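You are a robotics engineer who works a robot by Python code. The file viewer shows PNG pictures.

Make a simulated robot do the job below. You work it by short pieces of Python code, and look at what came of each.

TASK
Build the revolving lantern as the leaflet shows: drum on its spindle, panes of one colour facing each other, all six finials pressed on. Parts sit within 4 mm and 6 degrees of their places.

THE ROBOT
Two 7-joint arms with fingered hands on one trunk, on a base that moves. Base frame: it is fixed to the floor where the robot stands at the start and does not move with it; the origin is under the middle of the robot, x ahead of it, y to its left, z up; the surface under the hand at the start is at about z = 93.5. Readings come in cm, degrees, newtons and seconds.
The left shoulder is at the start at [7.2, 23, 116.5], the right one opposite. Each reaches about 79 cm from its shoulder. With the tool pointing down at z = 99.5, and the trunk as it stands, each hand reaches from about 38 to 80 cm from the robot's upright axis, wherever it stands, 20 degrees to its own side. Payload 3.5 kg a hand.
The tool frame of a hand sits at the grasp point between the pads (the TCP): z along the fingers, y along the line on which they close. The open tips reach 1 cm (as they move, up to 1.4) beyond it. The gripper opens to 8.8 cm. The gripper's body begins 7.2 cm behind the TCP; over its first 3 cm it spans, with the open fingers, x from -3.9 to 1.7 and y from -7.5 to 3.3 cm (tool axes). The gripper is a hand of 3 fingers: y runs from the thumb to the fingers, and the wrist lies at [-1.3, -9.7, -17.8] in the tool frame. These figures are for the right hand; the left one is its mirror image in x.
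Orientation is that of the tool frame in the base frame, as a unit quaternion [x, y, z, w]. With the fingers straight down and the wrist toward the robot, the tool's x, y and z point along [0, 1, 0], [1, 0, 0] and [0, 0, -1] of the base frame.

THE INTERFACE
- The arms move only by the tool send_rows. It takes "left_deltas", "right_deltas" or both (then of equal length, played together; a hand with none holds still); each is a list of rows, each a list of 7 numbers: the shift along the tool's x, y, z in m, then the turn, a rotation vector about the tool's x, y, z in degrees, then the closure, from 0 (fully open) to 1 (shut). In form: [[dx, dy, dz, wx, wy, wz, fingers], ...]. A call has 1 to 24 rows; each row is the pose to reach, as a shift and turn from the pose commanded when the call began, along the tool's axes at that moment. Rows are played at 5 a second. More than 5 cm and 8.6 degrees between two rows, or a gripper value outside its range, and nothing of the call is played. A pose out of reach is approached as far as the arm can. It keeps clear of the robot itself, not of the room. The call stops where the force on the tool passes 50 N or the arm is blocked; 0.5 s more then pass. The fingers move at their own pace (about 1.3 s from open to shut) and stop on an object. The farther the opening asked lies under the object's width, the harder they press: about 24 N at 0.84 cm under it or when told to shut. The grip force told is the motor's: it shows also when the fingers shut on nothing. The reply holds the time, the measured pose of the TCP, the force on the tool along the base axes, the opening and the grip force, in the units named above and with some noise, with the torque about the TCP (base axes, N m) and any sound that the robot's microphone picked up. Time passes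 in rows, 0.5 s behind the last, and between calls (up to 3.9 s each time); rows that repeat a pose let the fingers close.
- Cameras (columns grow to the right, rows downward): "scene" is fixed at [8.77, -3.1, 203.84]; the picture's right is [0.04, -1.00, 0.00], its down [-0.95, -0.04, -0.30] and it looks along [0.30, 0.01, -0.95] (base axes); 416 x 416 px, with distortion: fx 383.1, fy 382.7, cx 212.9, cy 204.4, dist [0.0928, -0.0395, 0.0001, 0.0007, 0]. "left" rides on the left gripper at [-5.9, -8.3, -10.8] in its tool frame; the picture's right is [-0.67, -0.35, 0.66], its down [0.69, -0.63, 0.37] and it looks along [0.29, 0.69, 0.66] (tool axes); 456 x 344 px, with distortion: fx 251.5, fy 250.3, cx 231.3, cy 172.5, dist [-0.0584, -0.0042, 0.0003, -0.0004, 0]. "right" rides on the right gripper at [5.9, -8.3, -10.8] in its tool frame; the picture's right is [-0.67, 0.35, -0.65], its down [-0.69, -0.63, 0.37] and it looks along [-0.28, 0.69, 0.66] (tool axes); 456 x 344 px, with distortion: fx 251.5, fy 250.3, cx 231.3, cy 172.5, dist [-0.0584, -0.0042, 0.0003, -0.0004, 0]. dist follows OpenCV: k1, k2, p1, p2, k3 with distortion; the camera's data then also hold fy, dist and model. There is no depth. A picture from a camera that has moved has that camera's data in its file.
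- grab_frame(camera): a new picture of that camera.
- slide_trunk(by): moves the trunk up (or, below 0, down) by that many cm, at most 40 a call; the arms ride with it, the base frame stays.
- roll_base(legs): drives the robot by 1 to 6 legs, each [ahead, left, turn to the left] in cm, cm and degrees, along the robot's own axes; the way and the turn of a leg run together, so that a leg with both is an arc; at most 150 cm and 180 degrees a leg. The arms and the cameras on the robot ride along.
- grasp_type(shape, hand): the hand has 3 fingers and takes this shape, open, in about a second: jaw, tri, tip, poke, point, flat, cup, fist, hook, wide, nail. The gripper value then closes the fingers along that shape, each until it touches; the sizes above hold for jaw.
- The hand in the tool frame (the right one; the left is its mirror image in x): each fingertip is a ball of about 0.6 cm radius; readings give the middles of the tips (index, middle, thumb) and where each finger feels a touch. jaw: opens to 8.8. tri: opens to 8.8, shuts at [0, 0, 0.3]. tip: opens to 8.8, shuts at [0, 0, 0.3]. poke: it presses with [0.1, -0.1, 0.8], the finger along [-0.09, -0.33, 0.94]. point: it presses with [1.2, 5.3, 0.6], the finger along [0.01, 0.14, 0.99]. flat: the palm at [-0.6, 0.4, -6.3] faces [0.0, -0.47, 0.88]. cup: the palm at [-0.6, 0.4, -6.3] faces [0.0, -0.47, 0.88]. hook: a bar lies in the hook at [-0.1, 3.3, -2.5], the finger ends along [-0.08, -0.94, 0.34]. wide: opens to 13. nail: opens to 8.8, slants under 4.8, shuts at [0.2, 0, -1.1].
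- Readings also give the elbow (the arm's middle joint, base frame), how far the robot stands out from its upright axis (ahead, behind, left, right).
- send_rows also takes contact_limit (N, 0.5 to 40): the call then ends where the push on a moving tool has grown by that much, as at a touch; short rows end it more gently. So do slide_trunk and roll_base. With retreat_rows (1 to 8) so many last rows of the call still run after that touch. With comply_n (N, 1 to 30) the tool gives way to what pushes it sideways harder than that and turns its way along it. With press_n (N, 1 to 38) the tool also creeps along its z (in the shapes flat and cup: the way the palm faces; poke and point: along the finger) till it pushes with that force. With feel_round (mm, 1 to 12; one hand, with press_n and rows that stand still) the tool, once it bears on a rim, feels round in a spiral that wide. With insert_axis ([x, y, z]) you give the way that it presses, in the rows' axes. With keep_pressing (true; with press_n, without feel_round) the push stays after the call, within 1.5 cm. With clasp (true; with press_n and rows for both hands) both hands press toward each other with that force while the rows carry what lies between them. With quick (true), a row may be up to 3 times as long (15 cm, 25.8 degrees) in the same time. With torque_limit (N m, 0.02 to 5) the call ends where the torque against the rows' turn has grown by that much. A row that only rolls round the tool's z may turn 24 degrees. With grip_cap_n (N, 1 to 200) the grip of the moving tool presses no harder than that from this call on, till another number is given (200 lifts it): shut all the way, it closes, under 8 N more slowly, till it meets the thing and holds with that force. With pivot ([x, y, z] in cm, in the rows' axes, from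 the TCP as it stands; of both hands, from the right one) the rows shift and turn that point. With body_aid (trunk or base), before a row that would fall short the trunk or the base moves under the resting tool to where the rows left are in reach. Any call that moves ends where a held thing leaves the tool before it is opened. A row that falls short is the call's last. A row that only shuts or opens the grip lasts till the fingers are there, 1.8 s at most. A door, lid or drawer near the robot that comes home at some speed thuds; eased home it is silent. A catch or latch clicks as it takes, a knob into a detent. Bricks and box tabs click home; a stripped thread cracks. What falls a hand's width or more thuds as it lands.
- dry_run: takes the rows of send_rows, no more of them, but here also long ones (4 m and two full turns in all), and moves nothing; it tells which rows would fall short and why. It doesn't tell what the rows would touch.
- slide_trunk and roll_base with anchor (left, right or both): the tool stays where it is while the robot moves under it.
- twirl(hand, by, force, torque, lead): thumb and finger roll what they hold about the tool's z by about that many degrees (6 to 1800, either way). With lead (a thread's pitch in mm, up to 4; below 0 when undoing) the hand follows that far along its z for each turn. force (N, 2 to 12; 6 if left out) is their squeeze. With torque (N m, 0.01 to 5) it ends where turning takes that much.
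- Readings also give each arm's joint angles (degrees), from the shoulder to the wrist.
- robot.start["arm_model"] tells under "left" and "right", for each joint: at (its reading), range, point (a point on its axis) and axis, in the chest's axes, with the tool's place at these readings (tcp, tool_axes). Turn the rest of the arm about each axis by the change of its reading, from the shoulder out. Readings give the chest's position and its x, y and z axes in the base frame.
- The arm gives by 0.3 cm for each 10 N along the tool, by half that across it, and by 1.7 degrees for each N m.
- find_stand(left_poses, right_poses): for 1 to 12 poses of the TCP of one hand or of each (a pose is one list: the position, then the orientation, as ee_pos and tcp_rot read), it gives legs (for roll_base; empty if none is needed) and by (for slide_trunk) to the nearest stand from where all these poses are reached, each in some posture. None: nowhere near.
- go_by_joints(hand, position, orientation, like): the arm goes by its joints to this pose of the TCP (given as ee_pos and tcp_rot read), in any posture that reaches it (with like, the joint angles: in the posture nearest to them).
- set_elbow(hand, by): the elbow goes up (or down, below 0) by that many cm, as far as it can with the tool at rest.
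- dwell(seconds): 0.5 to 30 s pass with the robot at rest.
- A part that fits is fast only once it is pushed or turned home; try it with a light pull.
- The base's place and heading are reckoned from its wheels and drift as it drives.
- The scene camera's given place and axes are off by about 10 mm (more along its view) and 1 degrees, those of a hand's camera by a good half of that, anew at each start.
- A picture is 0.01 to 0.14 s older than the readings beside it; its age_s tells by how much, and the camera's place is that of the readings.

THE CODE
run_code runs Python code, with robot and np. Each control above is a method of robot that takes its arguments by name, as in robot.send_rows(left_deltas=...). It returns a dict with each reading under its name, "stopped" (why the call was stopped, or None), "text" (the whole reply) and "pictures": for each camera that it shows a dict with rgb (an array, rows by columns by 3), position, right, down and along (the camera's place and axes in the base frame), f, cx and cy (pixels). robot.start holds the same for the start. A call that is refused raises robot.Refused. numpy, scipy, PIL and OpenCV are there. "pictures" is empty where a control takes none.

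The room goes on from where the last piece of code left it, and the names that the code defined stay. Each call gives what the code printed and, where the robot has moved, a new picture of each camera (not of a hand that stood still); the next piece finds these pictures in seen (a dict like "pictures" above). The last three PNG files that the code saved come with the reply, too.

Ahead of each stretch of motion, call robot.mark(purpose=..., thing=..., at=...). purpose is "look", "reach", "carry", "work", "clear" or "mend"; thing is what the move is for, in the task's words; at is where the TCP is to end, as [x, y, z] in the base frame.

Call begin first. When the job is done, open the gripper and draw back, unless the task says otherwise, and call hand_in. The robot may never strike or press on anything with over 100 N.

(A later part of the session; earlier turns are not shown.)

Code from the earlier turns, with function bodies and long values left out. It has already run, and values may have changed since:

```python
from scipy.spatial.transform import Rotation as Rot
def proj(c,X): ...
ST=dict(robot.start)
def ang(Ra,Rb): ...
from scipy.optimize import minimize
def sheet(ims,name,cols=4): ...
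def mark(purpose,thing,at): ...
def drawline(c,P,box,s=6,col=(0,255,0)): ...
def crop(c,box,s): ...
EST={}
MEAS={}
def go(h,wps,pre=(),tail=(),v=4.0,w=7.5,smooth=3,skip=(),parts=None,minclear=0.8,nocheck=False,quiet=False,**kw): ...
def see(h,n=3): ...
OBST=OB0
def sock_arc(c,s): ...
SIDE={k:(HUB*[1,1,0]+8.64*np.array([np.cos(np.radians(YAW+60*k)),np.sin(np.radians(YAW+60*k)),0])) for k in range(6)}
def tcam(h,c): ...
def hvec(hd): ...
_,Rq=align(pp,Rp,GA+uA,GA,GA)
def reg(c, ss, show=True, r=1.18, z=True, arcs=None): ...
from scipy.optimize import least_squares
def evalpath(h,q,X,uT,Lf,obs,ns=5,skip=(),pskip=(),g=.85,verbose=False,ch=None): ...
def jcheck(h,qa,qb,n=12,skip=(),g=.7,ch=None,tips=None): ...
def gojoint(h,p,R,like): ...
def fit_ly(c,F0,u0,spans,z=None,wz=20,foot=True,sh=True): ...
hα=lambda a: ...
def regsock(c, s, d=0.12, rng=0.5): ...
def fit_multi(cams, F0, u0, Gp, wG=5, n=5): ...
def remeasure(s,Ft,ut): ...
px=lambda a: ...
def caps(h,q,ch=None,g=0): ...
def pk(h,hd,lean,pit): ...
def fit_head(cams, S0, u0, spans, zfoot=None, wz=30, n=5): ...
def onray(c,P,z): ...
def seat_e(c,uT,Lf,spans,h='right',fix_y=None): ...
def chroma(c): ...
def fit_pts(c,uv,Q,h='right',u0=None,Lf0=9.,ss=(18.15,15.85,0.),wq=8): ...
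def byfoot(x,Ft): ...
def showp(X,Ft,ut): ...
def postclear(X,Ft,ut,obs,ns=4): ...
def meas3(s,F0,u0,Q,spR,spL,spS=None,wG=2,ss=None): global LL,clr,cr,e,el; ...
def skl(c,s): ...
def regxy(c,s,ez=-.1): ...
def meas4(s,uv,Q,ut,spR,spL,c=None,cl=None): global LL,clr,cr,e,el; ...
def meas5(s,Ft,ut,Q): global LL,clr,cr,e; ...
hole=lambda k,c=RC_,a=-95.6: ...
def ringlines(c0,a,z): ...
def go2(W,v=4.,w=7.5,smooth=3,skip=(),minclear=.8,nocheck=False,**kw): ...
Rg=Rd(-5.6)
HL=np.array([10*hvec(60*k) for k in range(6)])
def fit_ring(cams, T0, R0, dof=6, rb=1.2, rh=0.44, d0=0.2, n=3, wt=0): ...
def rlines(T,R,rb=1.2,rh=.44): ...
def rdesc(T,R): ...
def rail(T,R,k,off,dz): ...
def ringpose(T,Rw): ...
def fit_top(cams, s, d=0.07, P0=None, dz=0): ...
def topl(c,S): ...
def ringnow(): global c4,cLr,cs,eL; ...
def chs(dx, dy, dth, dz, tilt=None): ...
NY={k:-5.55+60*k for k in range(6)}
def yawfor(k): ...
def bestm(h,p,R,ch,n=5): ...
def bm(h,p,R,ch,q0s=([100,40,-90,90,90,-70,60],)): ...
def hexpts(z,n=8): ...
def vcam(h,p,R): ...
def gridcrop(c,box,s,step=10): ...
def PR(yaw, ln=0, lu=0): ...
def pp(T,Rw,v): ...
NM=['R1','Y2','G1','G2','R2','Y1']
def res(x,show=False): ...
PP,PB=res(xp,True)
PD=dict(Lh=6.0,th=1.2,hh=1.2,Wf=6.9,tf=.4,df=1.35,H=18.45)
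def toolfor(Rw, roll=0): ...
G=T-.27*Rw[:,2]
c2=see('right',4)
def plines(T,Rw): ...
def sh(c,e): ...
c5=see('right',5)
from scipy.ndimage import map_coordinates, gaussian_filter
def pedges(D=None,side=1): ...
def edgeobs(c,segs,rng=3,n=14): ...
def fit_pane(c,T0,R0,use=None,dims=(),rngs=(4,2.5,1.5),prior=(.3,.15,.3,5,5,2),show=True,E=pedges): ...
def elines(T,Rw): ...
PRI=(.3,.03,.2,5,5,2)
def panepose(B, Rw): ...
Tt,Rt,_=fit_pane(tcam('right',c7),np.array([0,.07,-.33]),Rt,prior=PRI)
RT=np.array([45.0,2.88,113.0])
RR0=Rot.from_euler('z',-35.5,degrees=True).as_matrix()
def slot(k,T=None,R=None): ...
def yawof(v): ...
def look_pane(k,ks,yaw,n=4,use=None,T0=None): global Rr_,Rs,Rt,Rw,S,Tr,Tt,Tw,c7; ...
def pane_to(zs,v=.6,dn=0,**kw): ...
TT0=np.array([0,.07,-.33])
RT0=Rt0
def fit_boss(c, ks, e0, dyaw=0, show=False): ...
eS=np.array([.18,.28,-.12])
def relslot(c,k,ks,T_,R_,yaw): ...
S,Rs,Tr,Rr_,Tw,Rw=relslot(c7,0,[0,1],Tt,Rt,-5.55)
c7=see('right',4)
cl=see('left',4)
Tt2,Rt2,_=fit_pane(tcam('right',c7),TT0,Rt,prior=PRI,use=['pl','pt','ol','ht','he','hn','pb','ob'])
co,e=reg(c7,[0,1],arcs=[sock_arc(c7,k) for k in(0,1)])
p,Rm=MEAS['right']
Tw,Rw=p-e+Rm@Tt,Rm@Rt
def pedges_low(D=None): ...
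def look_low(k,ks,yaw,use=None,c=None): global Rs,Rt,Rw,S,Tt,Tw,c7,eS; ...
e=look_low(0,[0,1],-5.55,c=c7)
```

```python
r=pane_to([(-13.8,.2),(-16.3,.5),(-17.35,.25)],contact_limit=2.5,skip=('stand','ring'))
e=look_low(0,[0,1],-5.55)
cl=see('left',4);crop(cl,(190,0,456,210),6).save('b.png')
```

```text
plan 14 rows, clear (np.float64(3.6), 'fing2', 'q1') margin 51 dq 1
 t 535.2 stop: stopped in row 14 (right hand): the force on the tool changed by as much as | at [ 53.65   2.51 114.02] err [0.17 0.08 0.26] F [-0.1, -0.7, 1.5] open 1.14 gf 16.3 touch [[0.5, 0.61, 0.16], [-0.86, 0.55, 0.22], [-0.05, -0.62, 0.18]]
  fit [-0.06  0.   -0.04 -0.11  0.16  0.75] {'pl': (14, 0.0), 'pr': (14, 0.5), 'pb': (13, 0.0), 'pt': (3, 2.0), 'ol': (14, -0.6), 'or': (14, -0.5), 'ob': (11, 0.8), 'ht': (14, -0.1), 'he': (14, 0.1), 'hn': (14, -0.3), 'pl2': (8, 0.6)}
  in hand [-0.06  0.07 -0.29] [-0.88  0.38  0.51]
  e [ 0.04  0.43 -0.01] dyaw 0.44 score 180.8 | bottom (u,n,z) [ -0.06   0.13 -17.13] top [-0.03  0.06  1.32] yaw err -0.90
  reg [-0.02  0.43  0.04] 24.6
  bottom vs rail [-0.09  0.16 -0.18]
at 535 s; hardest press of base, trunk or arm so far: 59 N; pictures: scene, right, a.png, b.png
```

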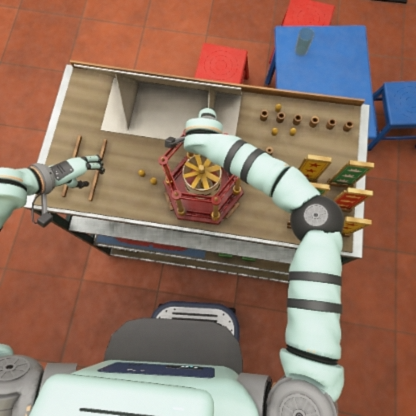

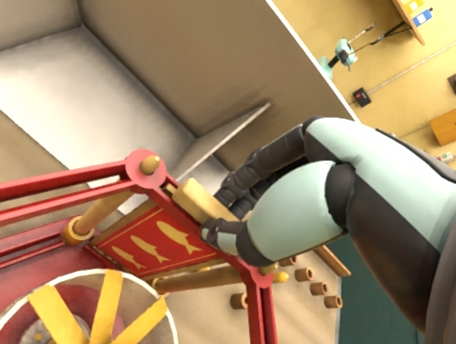

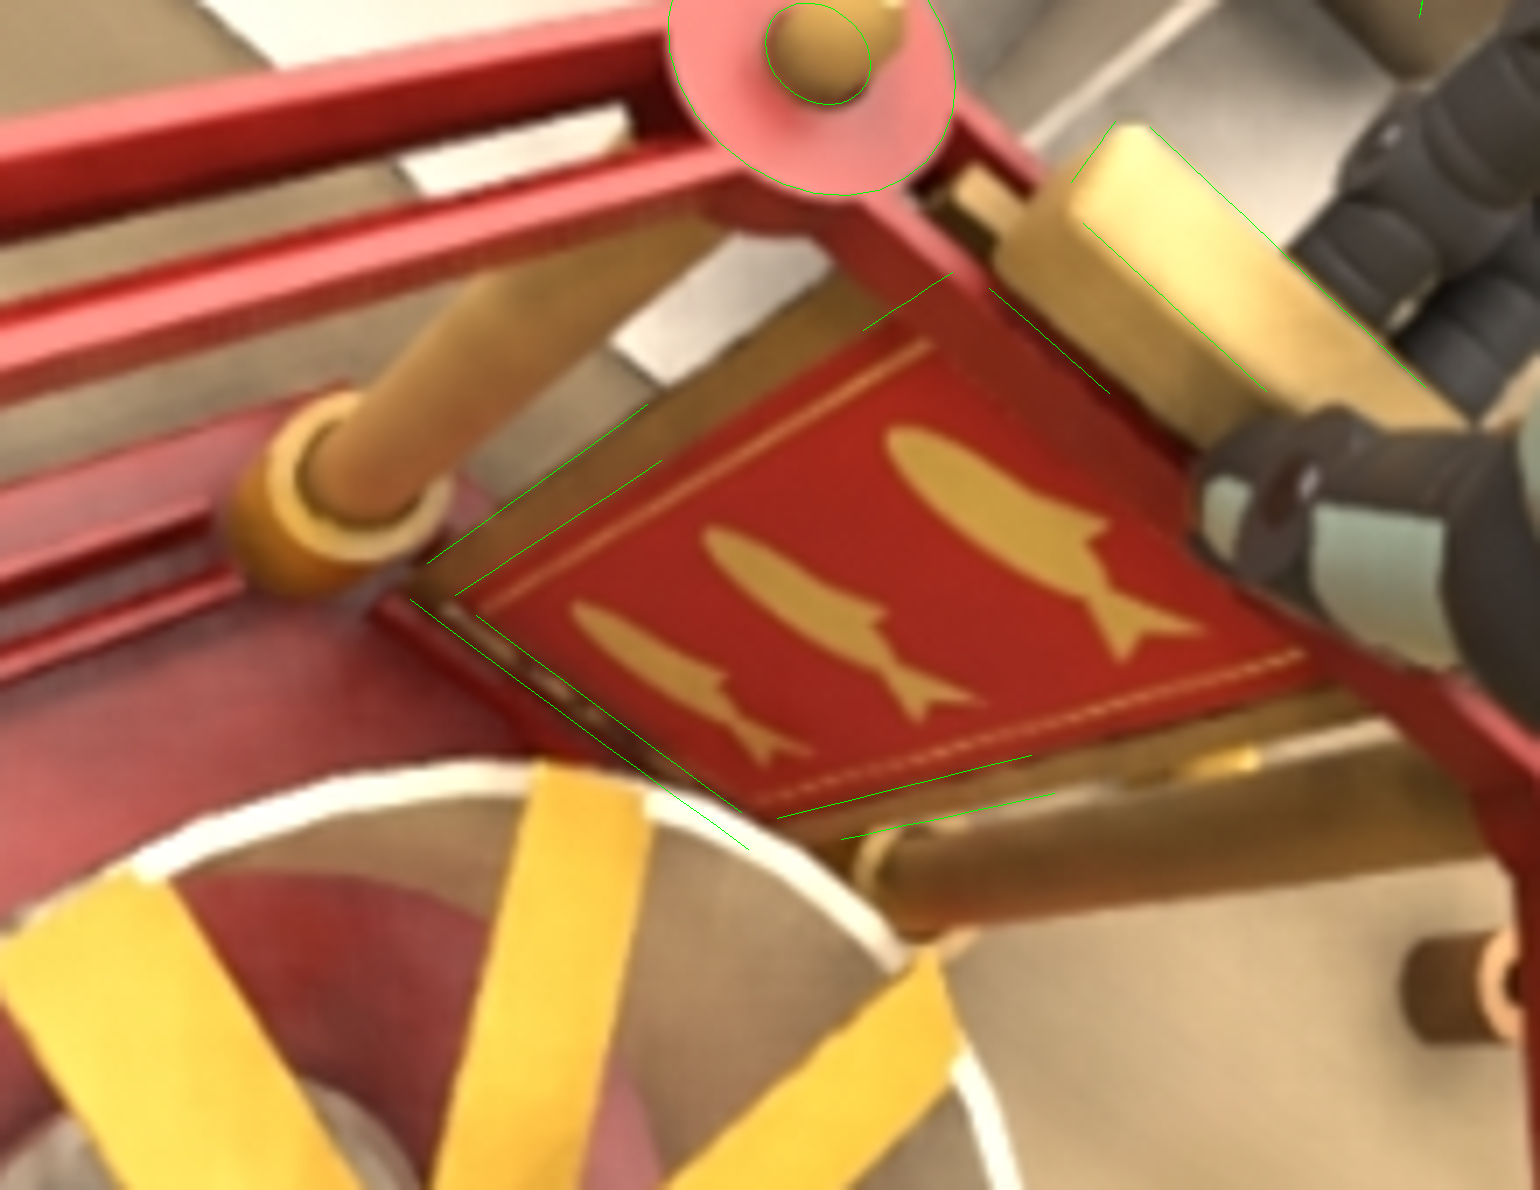

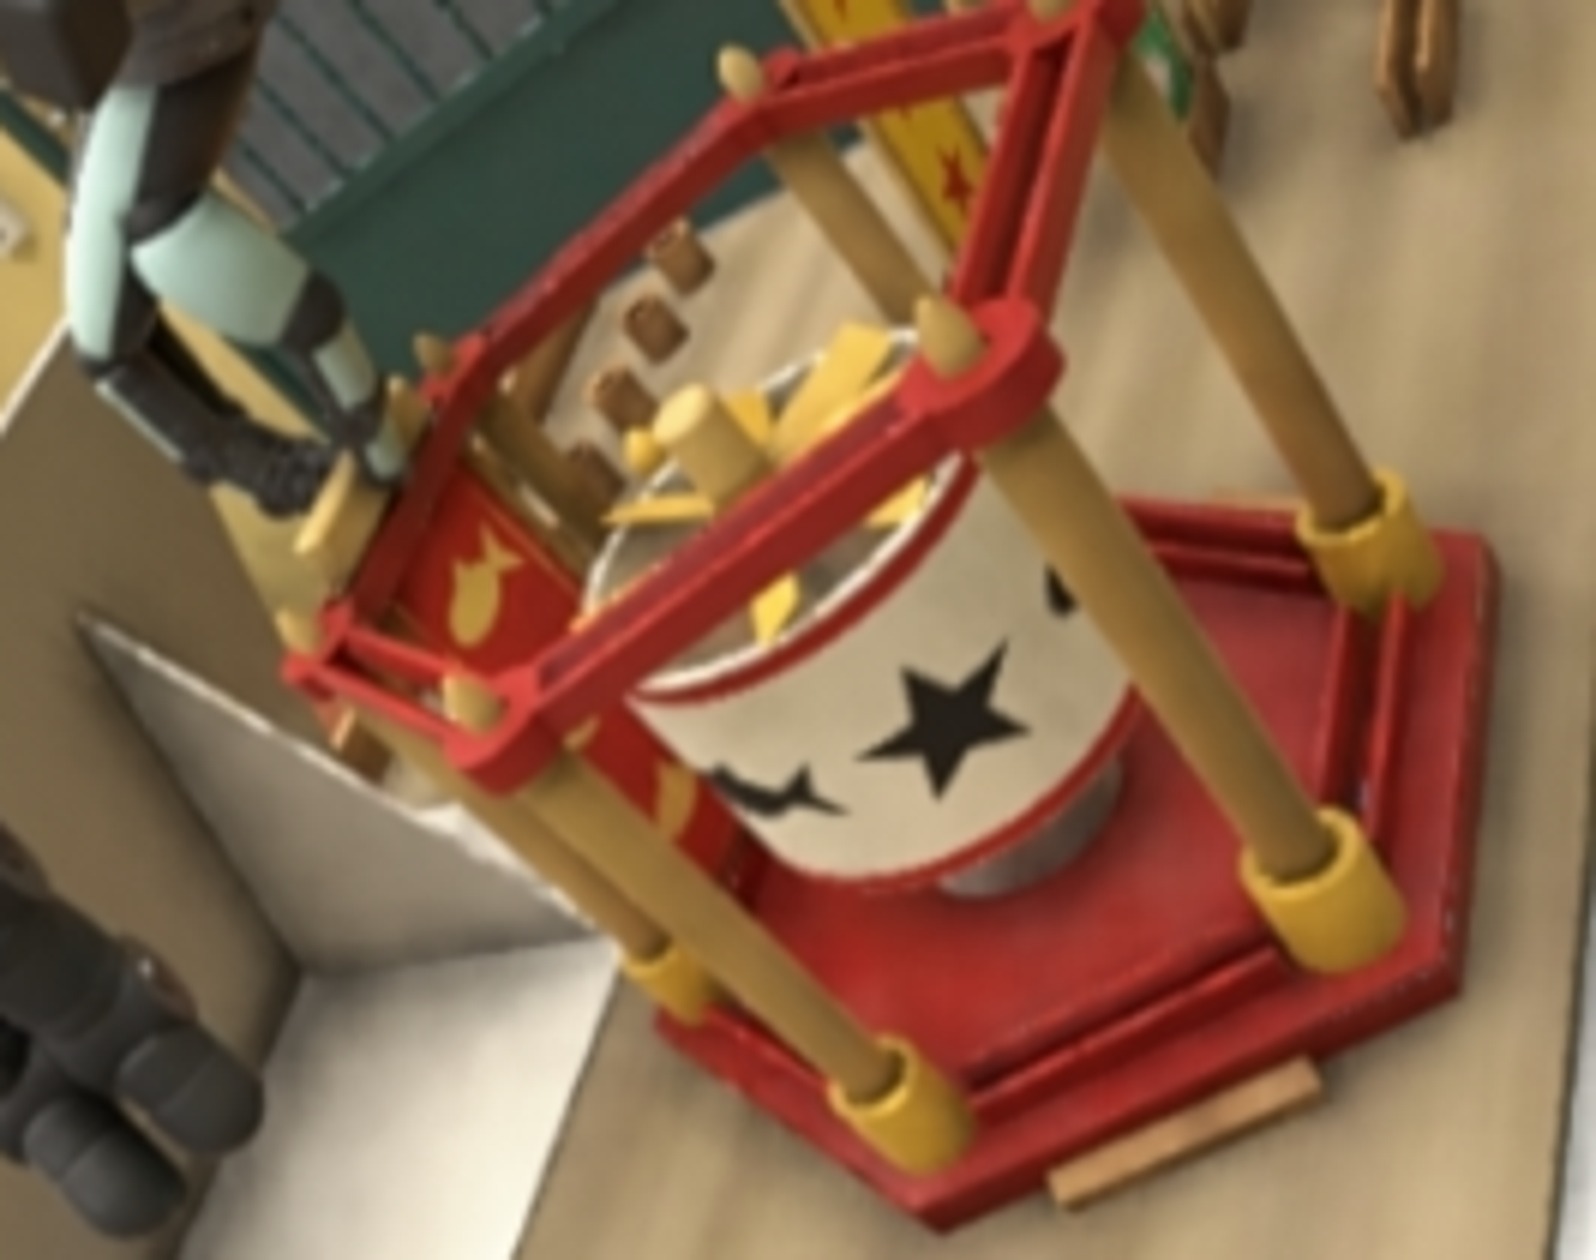

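```python
def addpane(k): OBST['p%d'%k]=np.array([SIDE[k]+u*hvec(NY[k]+90)+[0,0,z] for u in np.linspace(-3,3,5) for z in (114.3,111,108,105,102,99)])
for n in NM[1:]:
    T,Rw_=PP[n];OBST[n]=np.array([pp(T,Rw_,(u,0,-z)) for u in np.linspace(-3.3,3.3,6) for z in np.linspace(0,18,10)])
eR=np.array([0,.33,0])
def release(h='right',g=.62):
    p,R=EST[h];r=go(h,[(p+[0,0,.05],R,g)],tail=(g,),nocheck=True,smooth=1);assert r[h+'_opening']>2.5;return r
def fetch(n,roll,mid=(),thing='pane'):
    global G,Rg,c2
    T,Rw_=PP[n];Rg=toolfor(Rw_,roll);G=T-.3*Rw_[:,2]+.08*Rw_[:,1]
    mark('reach',thing,G);p,R=EST['right']
    r=go('right',[(p+[0,0,3.2],R,.62,1.6)]+list(mid)+[(G+eR+4.2*Rw_[:,2],Rg,.62),(G+eR+1.8*Rw_[:,2],Rg,.62,1.5),(G+eR,Rg,.62,.8)],v=3.6,skip=(n,'ring','p0','p1','p2','p3','p4','p5'))
    print(r['right_joint angles']);return see_rack(n)
def see_rack(n):
    global c2,Tq,Rq
    T,Rw_=PP[n];c2=see('right',4);Tq,Rq,_=fit_pane(c2,T+eR,Rw_,use=['pl','pt','ol','or','ht','he','hn'],prior=(.4,.4,.08,1,1,2));p,Rm=MEAS['right']
    print('  e',(Tq-T).round(2),'top in tool',(Rm.T@(Tq-p)).round(2),'rot',Rot.from_matrix(Rw_.T@Rq).as_rotvec(degrees=True).round(1))
    drawline(c2,elines(Tq,Rq),(60,130,290,320),7).save('a.png')
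mark('clear','red pane',EST['right'][0]+[0,0,3]);release();addpane(0)
fetch('R2',0,thing='red pane')
```

```text
t 536.8 stop: - | at [ 53.63   2.5  113.99] err [-0.02 -0.01 -0.08] F [-0.8, 0.0, 0.7] open 3.4 gf 0.0 touch None
plan 20 rows, clear (np.float64(1.9), 'fing2', 'q0') margin 36 dq 7
 t 541.9 stop: - | at [ 40.33 -36.22 112.58] err [0.04 0.11 0.  ] F [-0.3, -0.7, 0.1] open 3.35 gf 0.0 touch None
[70.0, 93.2, -86.6, 105.5, 74.0, -42.5, 63.9]
  fit [-0.19 -0.22 -0.02  0.39  0.19  0.41] {'pl': (14, 0.0), 'pt': (14, 0.1), 'ol': (14, 0.0), 'or': (14, -0.1), 'ht': (14, -0.1), 'he': (14, 0.6), 'hn': (14, -0.1)}
  e [-0.23  0.16 -0.03] top in tool [-0.3  -0.33 -0.28] rot [0.4 0.2 0.4]
at 542 s; hardest press of base, trunk or arm so far: 59 N; pictures: scene, right, a.png
```

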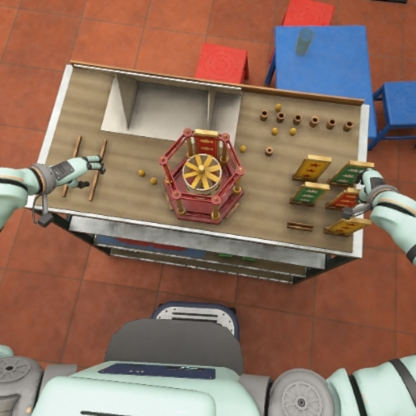

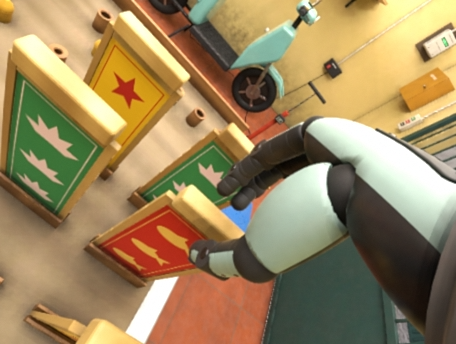

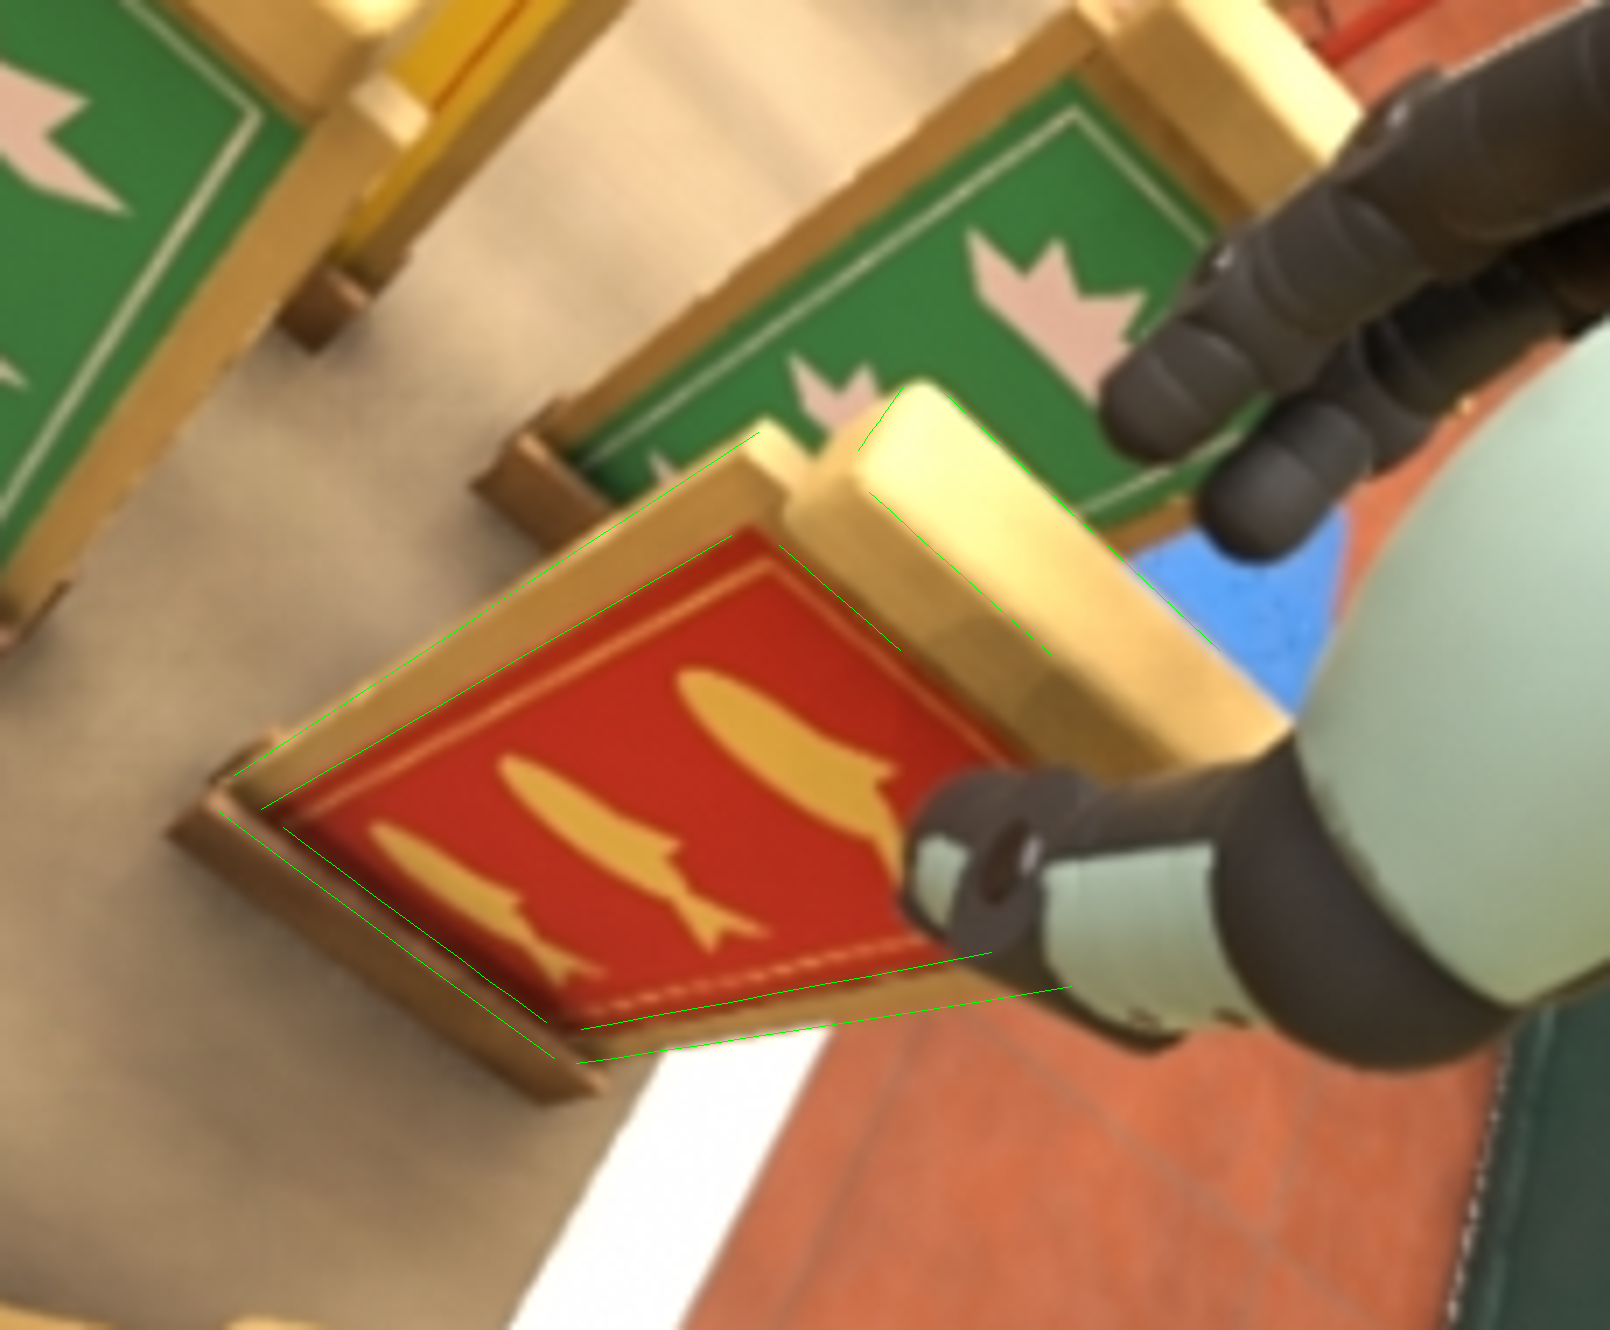

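```python
def grab(n,roll):
    global TT0,RT0,Rt,Tt
    p,Rm=MEAS['right'];EST['right']=(p,Rm);R=toolfor(Rq,roll);Gc=Tq-.3*Rq[:,2]+.08*Rq[:,1]
    if ang(R,Rm)<1: R=Rm
    r=go('right',[(Gc,R,.72)],tail=(.86,1.,1.,1.,1.),smooth=1,nocheck=True,grip_cap_n=16)
    assert .9<r['right_opening']<1.5 and len(r['right_touch'])>=3 and r['right_grip_force']>12
    RT0=toolfor(np.eye(3),roll).T;Rt=RT0.copy();TT0=RT0@np.array([0,.07,.32]);Tt=TT0.copy();OBST.pop(n)
def carry(k,yaw,thing,mid=(),v=3.2):
    global Rt
    p,R=EST['right'];mark('carry',thing,SIDE[k]+[0,0,114.1]);Rv=toolfor(PR(-5.55,-1.),ROLL)
    pe,Re=panepose(SIDE[k]+[0,0,114.9],PR(yaw,-1.));pe+=eS
    p1=p+3*PR(-5.55,-2.5)[:,2]
    W=[(p1,R,1.,.9),(np.r_[p1[:2],131.5],Rv,1.,3.),(np.r_[.93*p1[:2]+.07*pe[:2],134.8],Rv,1.)]+list(mid)+[(np.r_[.15*p1[:2]+.85*pe[:2],135.],Re,1.),(pe,Re,1.,1.2)]
    r=go('right',W,v=v,w=6);print(r['right_joint angles']);return r
def show_hover(box=(30,200,190,320)):
    vis=[l for l in rlines(Tr,Rr_) if np.all((l-c7['position'])@c7['along']>.55*np.linalg.norm(l-c7['position'],axis=1))]
    drawline(c7,vis+elines(Tw,Rw),box,9).save('a.png')
eS=np.array([0,.35,0]);ROLL=0
grab('R2',0)
print(TT0,np.round(RT0,2).tolist())
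r=carry(3,-5.55,'red pane')
look_pane(3,[3,4],-5.55);show_hover()
```

```text
t 544.1 stop: - | at [ 40.13 -36.5  112.68] err [ 0.07 -0.01  0.13] F [1.0, 0.4, 0.9] open 0.94 gf 16.1 touch [[0.46, 0.5, 0.3], [-0.89, 0.42, 0.28], [-0.03, -0.69, 0.19]]
[ 0.    0.07 -0.32] [[1.0, 0.0, 0.0], [0.0, 1.0, 0.0], [0.0, 0.0, -1.0]]
plan 28 rows, clear (np.float64(3.6), 'thumb', 'Y2') margin 30 dq 7
 t 551.5 stop: - | at [ 36.     4.08 132.92] err [-0.06 -0.06 -0.11] F [-0.1, -0.2, 0.2] open 0.93 gf 15.3 touch [[0.51, 0.66, 0.38], [-0.9, 0.58, 0.32], [-0.02, -0.61, 0.18]]
[120.0, 46.3, -87.3, 107.0, 113.8, -97.2, 122.1]
  in hand [-0.24  0.54  0.53] [-1.18  0.81 -0.5 ]
  e [ 0.16  0.3  -0.1 ] dyaw 0.39 score 147.9 | bottom (u,n,z) [-0.56 -0.07  1.06] top [-0.22  0.   19.5 ] yaw err -0.10
at 552 s; hardest press of base, trunk or arm so far: 59 N; pictures: scene, right, a.png
```

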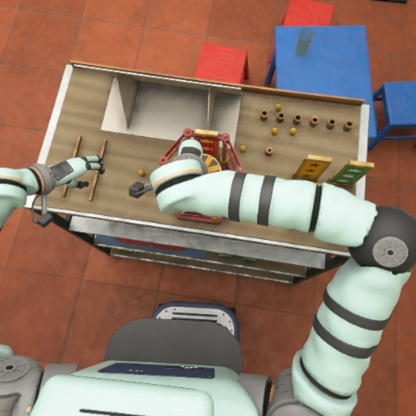

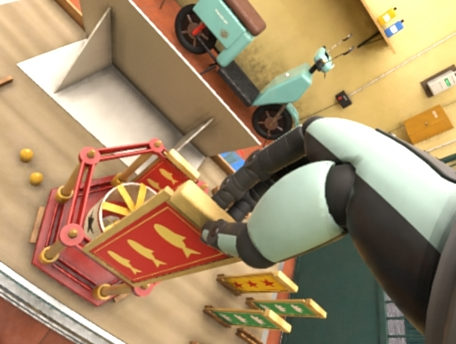

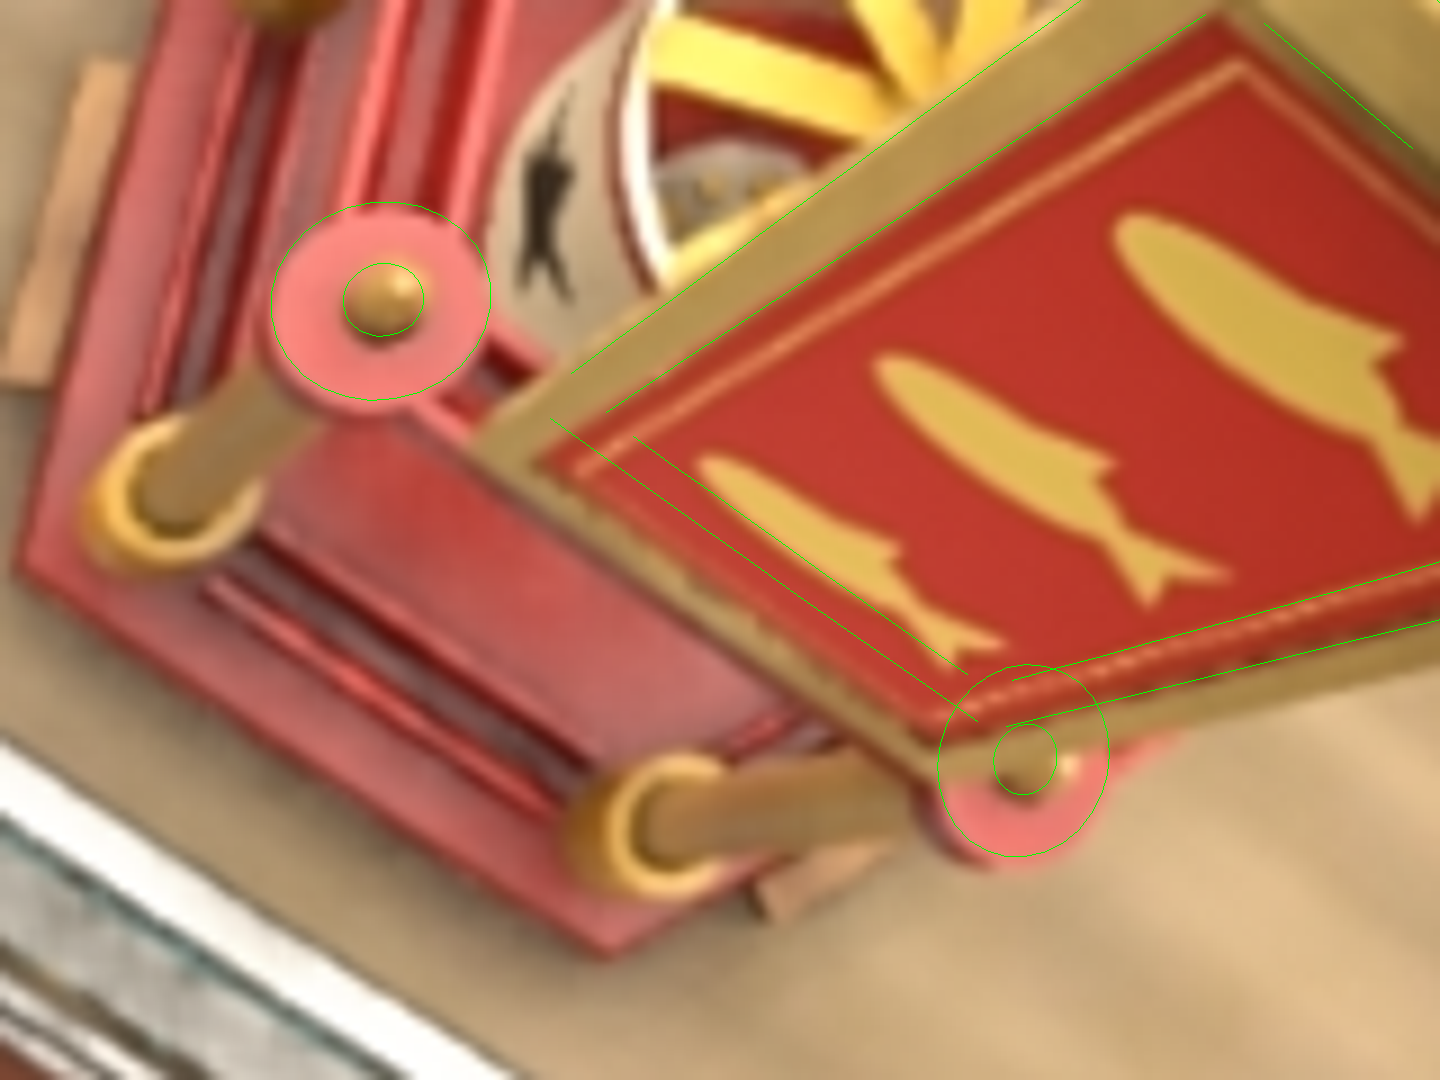

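```python
def coarse_pane(c,T0,R0,E=pedges,use=None,rx=np.arange(-7,4.1,.35),ry=np.arange(-4,4.1,.5)):
    im=gaussian_filter(c['rgb'].astype(float),(.8,.8,0));Es=[v for k,v in E().items() if k[0] in 'po' and k!='pt' and (use is None or k in use)]
    A=np.concatenate([np.linspace(a,b,12) for a,b,w in Es]);Dv=np.concatenate([[np.subtract(b,a)*.01]*12 for a,b,w in Es]);best=(0,)
    for a in rx:
        for b in ry:
            R=R0@Rot.from_rotvec(np.radians([a,b,0])).as_matrix();X=T0+A@R.T;U=proj(c,X);d=proj(c,X+Dv@R.T)-U;d/=np.linalg.norm(d,axis=1)[:,None];N=np.c_[-d[:,1],d[:,0]]
            g=np.stack([map_coordinates(im[...,k],(U+.8*N).T[::-1],order=1)-map_coordinates(im[...,k],(U-.8*N).T[::-1],order=1) for k in range(3)],1);g-=.6*g.mean(1,keepdims=True)
            s=np.sqrt(np.linalg.norm(g.reshape(-1,12,3).mean(1),axis=1)).sum()
            if s>best[0]:best=(s,R,a,b)
    return best[1]
def fit_pane(c,T0,R0,use=None,dims=(),rngs=(2.5,2,1.5),prior=(.3,.15,.3,5,5,2),show=True,E=pedges,Rz0=None):
    x=np.zeros(6+len(dims))
    def st(x):
        D=dict(PD);D.update({k:PD[k]+v for k,v in zip(dims,x[6:])});Rw=R0@Rot.from_rotvec(np.radians(x[3:6])).as_matrix();T=T0+R0@x[:3]
        return T,Rw,{k:(pp(T,Rw,a),pp(T,Rw,b),w) for k,(a,b,w) in E(D).items() if use is None or k in use},D
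    for rg in rngs:
        ob=edgeobs(c,st(x)[2],rg);Uo=np.array([o[2] for o in ob]);No=np.array([o[3] for o in ob]);Wo=np.array([o[4] for o in ob])
        def f(x):
            S=st(x)[2];X=[S[o[0]][0]+o[1]*(S[o[0]][1]-S[o[0]][0]) for o in ob];r=Wo*np.sum((proj(c,X)-Uo)*No,1)
            return np.r_[r/(1+(r/.4)**2)**.25,.6*x[:6]/prior,x[6:]*1.]
        s=least_squares(f,x);x=s.x
    T,Rw,S,D=st(x)
    if show: print('  fit',x.round(2),{k:(sum(o[0]==k for o in ob),round(float(np.median([r/o[4] for r,o in zip(s.fun,ob) if o[0]==k] or [9])),1)) for k in S})
    return T,Rw,D
def look_pane(k,ks,yaw,n=4,use=None,c=None):
    global Tt,Rt,c7,S,Rs,Tr,Rr_,Tw,Rw
    c7=c or see('right',n);tc=tcam('right',c7);R_=coarse_pane(tc,TT0,RT0,use=use);Tt,Rt,_=fit_pane(tc,TT0,R_,prior=PRI,use=use)
    print('  in hand',Tt.round(2),Rot.from_matrix(RT0.T@Rt).as_rotvec(degrees=True).round(2))
    S,Rs,Tr,Rr_,Tw,Rw=relslot(c7,k,ks,Tt,Rt,yaw)
look_pane(3,[2,3],-5.55,c=c7);show_hover((30,140,260,320));print(reg(c7,[3,4],arcs=[sock_arc(c7,j) for j in (3,4)])[1])
drawline(c7,rlines(Tr,Rr_)[4:10]+elines(Tw,Rw),(30,140,260,320),7).save('a.png')
```

```text
fit [-0.09 -0.01  0.05 -0.03 -0.83  0.09] {'pl': (14, 0.0), 'pr': (14, 0.3), 'pb': (14, -0.2), 'pt': (14, 0.1), 'ol': (14, -0.3), 'or': (14, -0.4), 'ob': (14, 0.3), 'ht': (8, 0.6), 'he': (14, -0.5), 'hn': (10, -1.2)}
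  in hand [-0.09  0.06 -0.38] [-3.18  0.18  0.11]
  e [0.11 0.28 0.02] dyaw 0.52 score 157.0 | bottom (u,n,z) [-0.16 -1.15  1.84] top [-0.04 -0.44 20.28] yaw err -0.85
  reg [-0.03  0.24 -0.15] 27.1
[-0.03  0.24 -0.15]
at 552 s; hardest press of base, trunk or arm so far: 59 N; pictures: a.png
```

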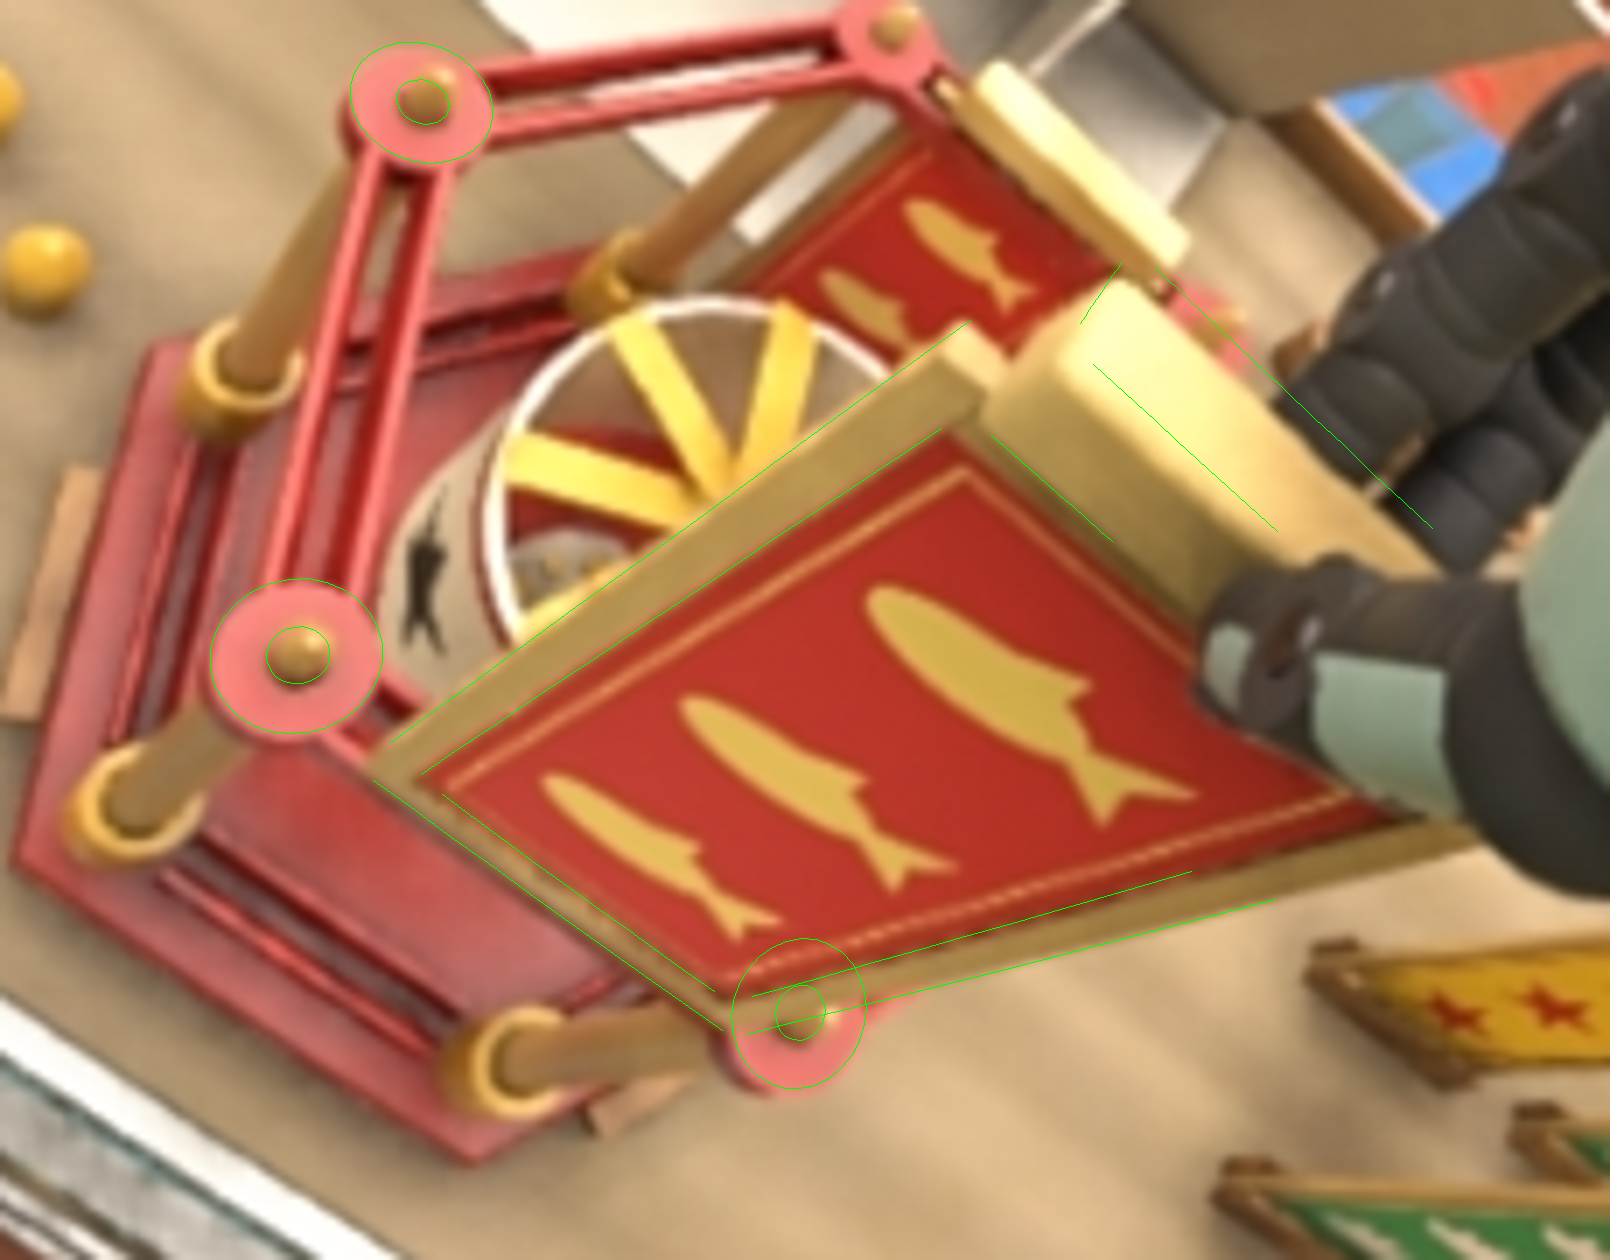

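```python
tc=tcam('right',c7)
for T0,pr in (([-.09,-.05,-.25],(.3,.05,.3,5,5,2)),([-.09,-.1,-.3],(.3,.3,.3,5,5,2)),([-.09,.0,-.1],(.3,.03,.3,5,5,2))):
    R_=coarse_pane(tc,np.array(T0),RT0);T_,R_,_=fit_pane(tc,np.array(T0),R_,prior=pr,rngs=(3,2.5,2,1.5));print(T_.round(2),Rot.from_matrix(RT0.T@R_).as_rotvec(degrees=True).round(2),pp(T_,R_,(0,0,-PD['H'])).round(2))
print(ST['right_fingertips'],ST['right_touch'])
sheet([drawline(tc,elines(T_,R_),(150,160,260,260),8),crop(c5,(150,160,260,260),8)],'a.png',2)
```

```text
fit [ 0.02 -0.02 -0.03 -0.18 -0.25 -0.34] {'pl': (14, -0.1), 'pr': (14, 0.5), 'pb': (14, -0.1), 'pt': (14, -0.0), 'ol': (14, -0.0), 'or': (14, -0.3), 'ob': (14, 0.1), 'ht': (14, -0.0), 'he': (12, 0.1), 'hn': (14, -0.2)}
[-0.07 -0.07 -0.22] [-2.63  0.25 -0.33] [-0.15 -0.92 18.21]
  fit [ 0.03 -0.01 -0.03 -0.09 -0.26 -0.41] {'pl': (14, -0.1), 'pr': (14, 0.4), 'pb': (14, -0.1), 'pt': (14, 0.1), 'ol': (14, 0.0), 'or': (14, -0.4), 'ob': (14, 0.1), 'ht': (14, -0.1), 'he': (12, 0.1), 'hn': (14, -0.1)}
[-0.06 -0.11 -0.27] [-2.54  0.24 -0.4 ] [-0.13 -0.93 18.16]
  fit [-0.01 -0.01  0.03  0.04 -0.29 -0.1 ] {'pl': (14, -0.1), 'pr': (14, 0.5), 'pb': (14, -0.1), 'pt': (14, -0.0), 'ol': (14, -0.1), 'or': (14, -0.3), 'ob': (14, 0.3), 'ht': (14, 0.1), 'he': (12, 0.1), 'hn': (14, -0.3)}
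[-0.1  -0.01 -0.13] [-2.76  0.21 -0.09] [-0.16 -0.9  18.3 ]
[[0.47, 0.87, 0.27], [-0.83, 0.87, 0.35], [-0.08, -0.91, 0.25]] [[0.51, 0.66, 0.38], [-0.9, 0.58, 0.32], [-0.02, -0.61, 0.18]]
at 552 s; hardest press of base, trunk or arm so far: 59 N; pictures: a.png
```

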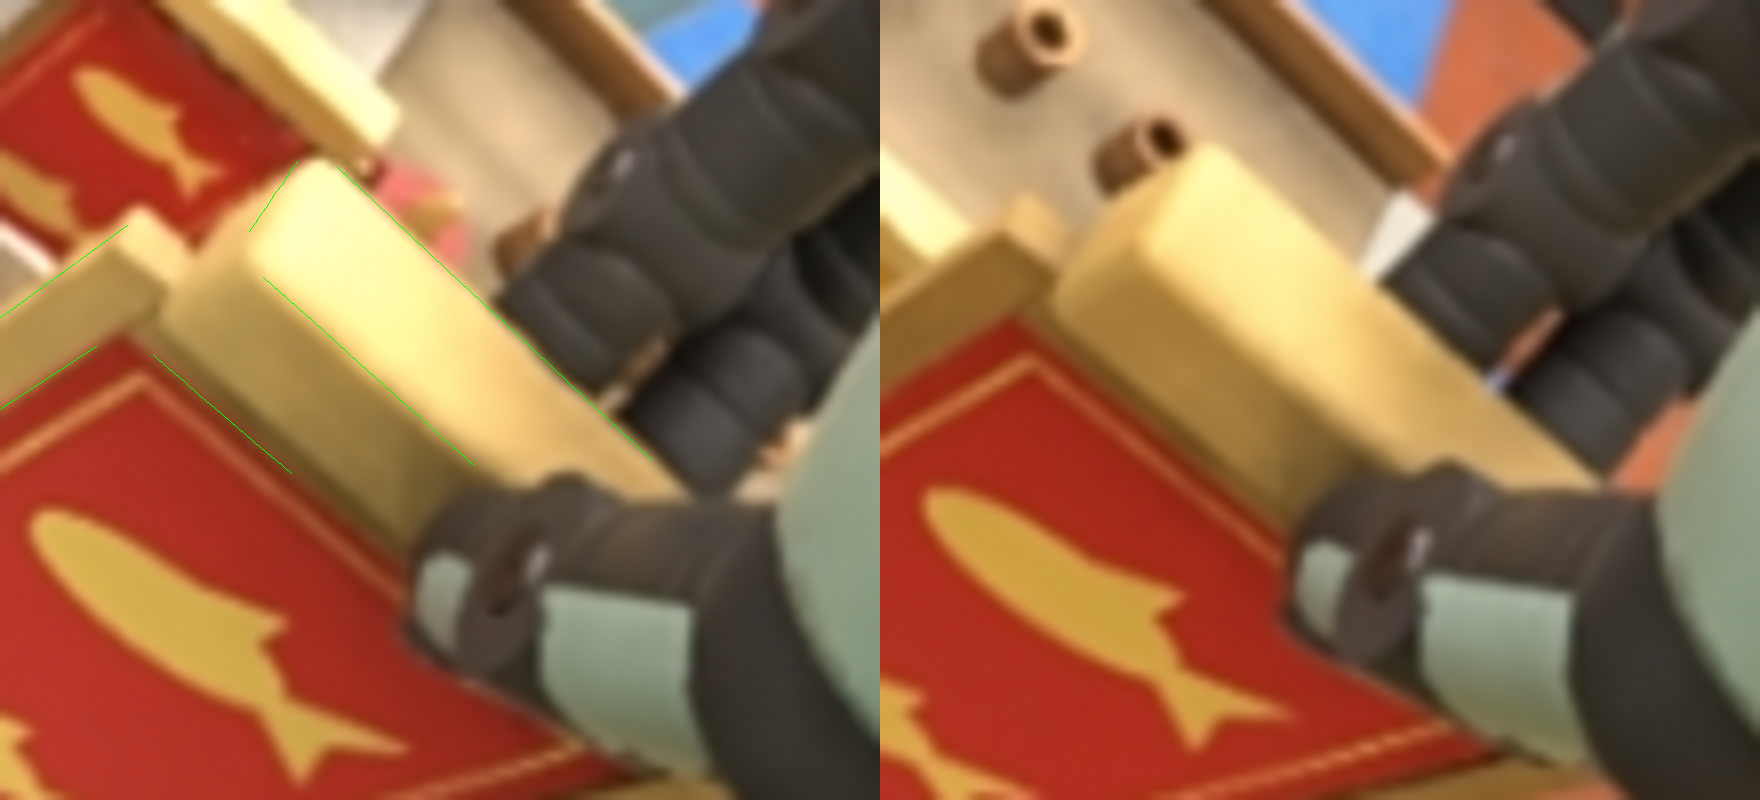

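```python
def inhand(c,use=None,E=pedges):
    tc=tcam('right',c);t=np.array(ST['right_touch']);yc=(t[t[:,1]>0,1].mean()+t[t[:,1]<0,1].mean())/2 if len(t)>=3 else 0
    T0=TT0.copy();T0[1]=.5*yc
    T_,R_,_=fit_pane(tc,T0,RT0@Rot.from_euler('x',-1.5,degrees=True).as_matrix(),use=['ht','he','hn'],prior=(.3,.04,.3,.5,.5,1),rngs=(4.5,3,2),show=False)
    R_=coarse_pane(tc,T_,RT0,use=use,E=E);return fit_pane(tc,T_,R_,prior=PRI,use=use,E=E)[:2]
def look_pane(k,ks,yaw,n=4,use=None,c=None,E=pedges):
    global Tt,Rt,c7,S,Rs,Tr,Rr_,Tw,Rw
    c7=c or see('right',n);Tt,Rt=inhand(c7,use,E)
    print('  in hand',Tt.round(2),Rot.from_matrix(RT0.T@Rt).as_rotvec(degrees=True).round(2))
    S,Rs,Tr,Rr_,Tw,Rw=relslot(c7,k,ks,Tt,Rt,yaw)
    vis=[l for l in rlines(Tr,Rr_) if np.all((l-c7['position'])@c7['along']>.6*np.linalg.norm(l-c7['position'],axis=1))]
    drawline(c7,vis+[np.linspace(pp(Tw,Rw,a),pp(Tw,Rw,b),10) for a,b,w in E().values()],(30,140,260,330),7).save('a.png')
look_pane(3,[2,3],-5.55,c=c7)
r=pane_to([(.6,.6)],contact_limit=2.5)
look_pane(3,[2,3,4],-5.55)
```

```text
fit [-0.07 -0.01  0.02  0.06 -0.27 -0.1 ] {'pl': (14, -0.1), 'pr': (14, 0.5), 'pb': (14, -0.1), 'pt': (14, -0.0), 'ol': (14, -0.2), 'or': (14, -0.3), 'ob': (14, 0.2), 'ht': (14, 0.1), 'he': (11, 0.1), 'hn': (14, -0.2)}
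  in hand [-0.09 -0.02 -0.14] [-2.74  0.23 -0.09]
  e [0.11 0.28 0.02] dyaw 0.52 score 157.0 | bottom (u,n,z) [-0.18 -1.09  1.59] top [-0.03 -0.52 20.04] yaw err -0.65
plan 4 rows, clear (np.float64(17.0), 'fing2', 'q3') margin 36 dq 1
 t 552.7 stop: - | at [ 36.59   4.1  131.86] err [ 0.07  0.02 -0.07] F [0.8, 0.6, -0.3] open 0.92 gf 15.8 touch [[0.51, 0.52, 0.29], [-0.87, 0.59, 0.3], [0.01, -0.62, 0.25]]
  fit [-0.06 -0.01  0.01 -0.04 -0.57  0.18] {'pl': (14, -0.2), 'pr': (14, 0.4), 'pb': (14, -0.0), 'pt': (14, 0.0), 'ol': (13, 0.1), 'or': (13, -0.3), 'ob': (14, 0.3), 'ht': (14, 0.1), 'he': (9, -0.2), 'hn': (14, -0.2)}
  in hand [-0.07 -0.04 -0.14] [-2.49  0.43  0.19]
  e [0.12 0.29 0.03] dyaw 0.34 score 165.7 | bottom (u,n,z) [-0.01  0.19  0.52] top [ 0.03  0.04 18.97] yaw err 0.26
at 553 s; hardest press of base, trunk or arm so far: 59 N; pictures: scene, right, a.png
```

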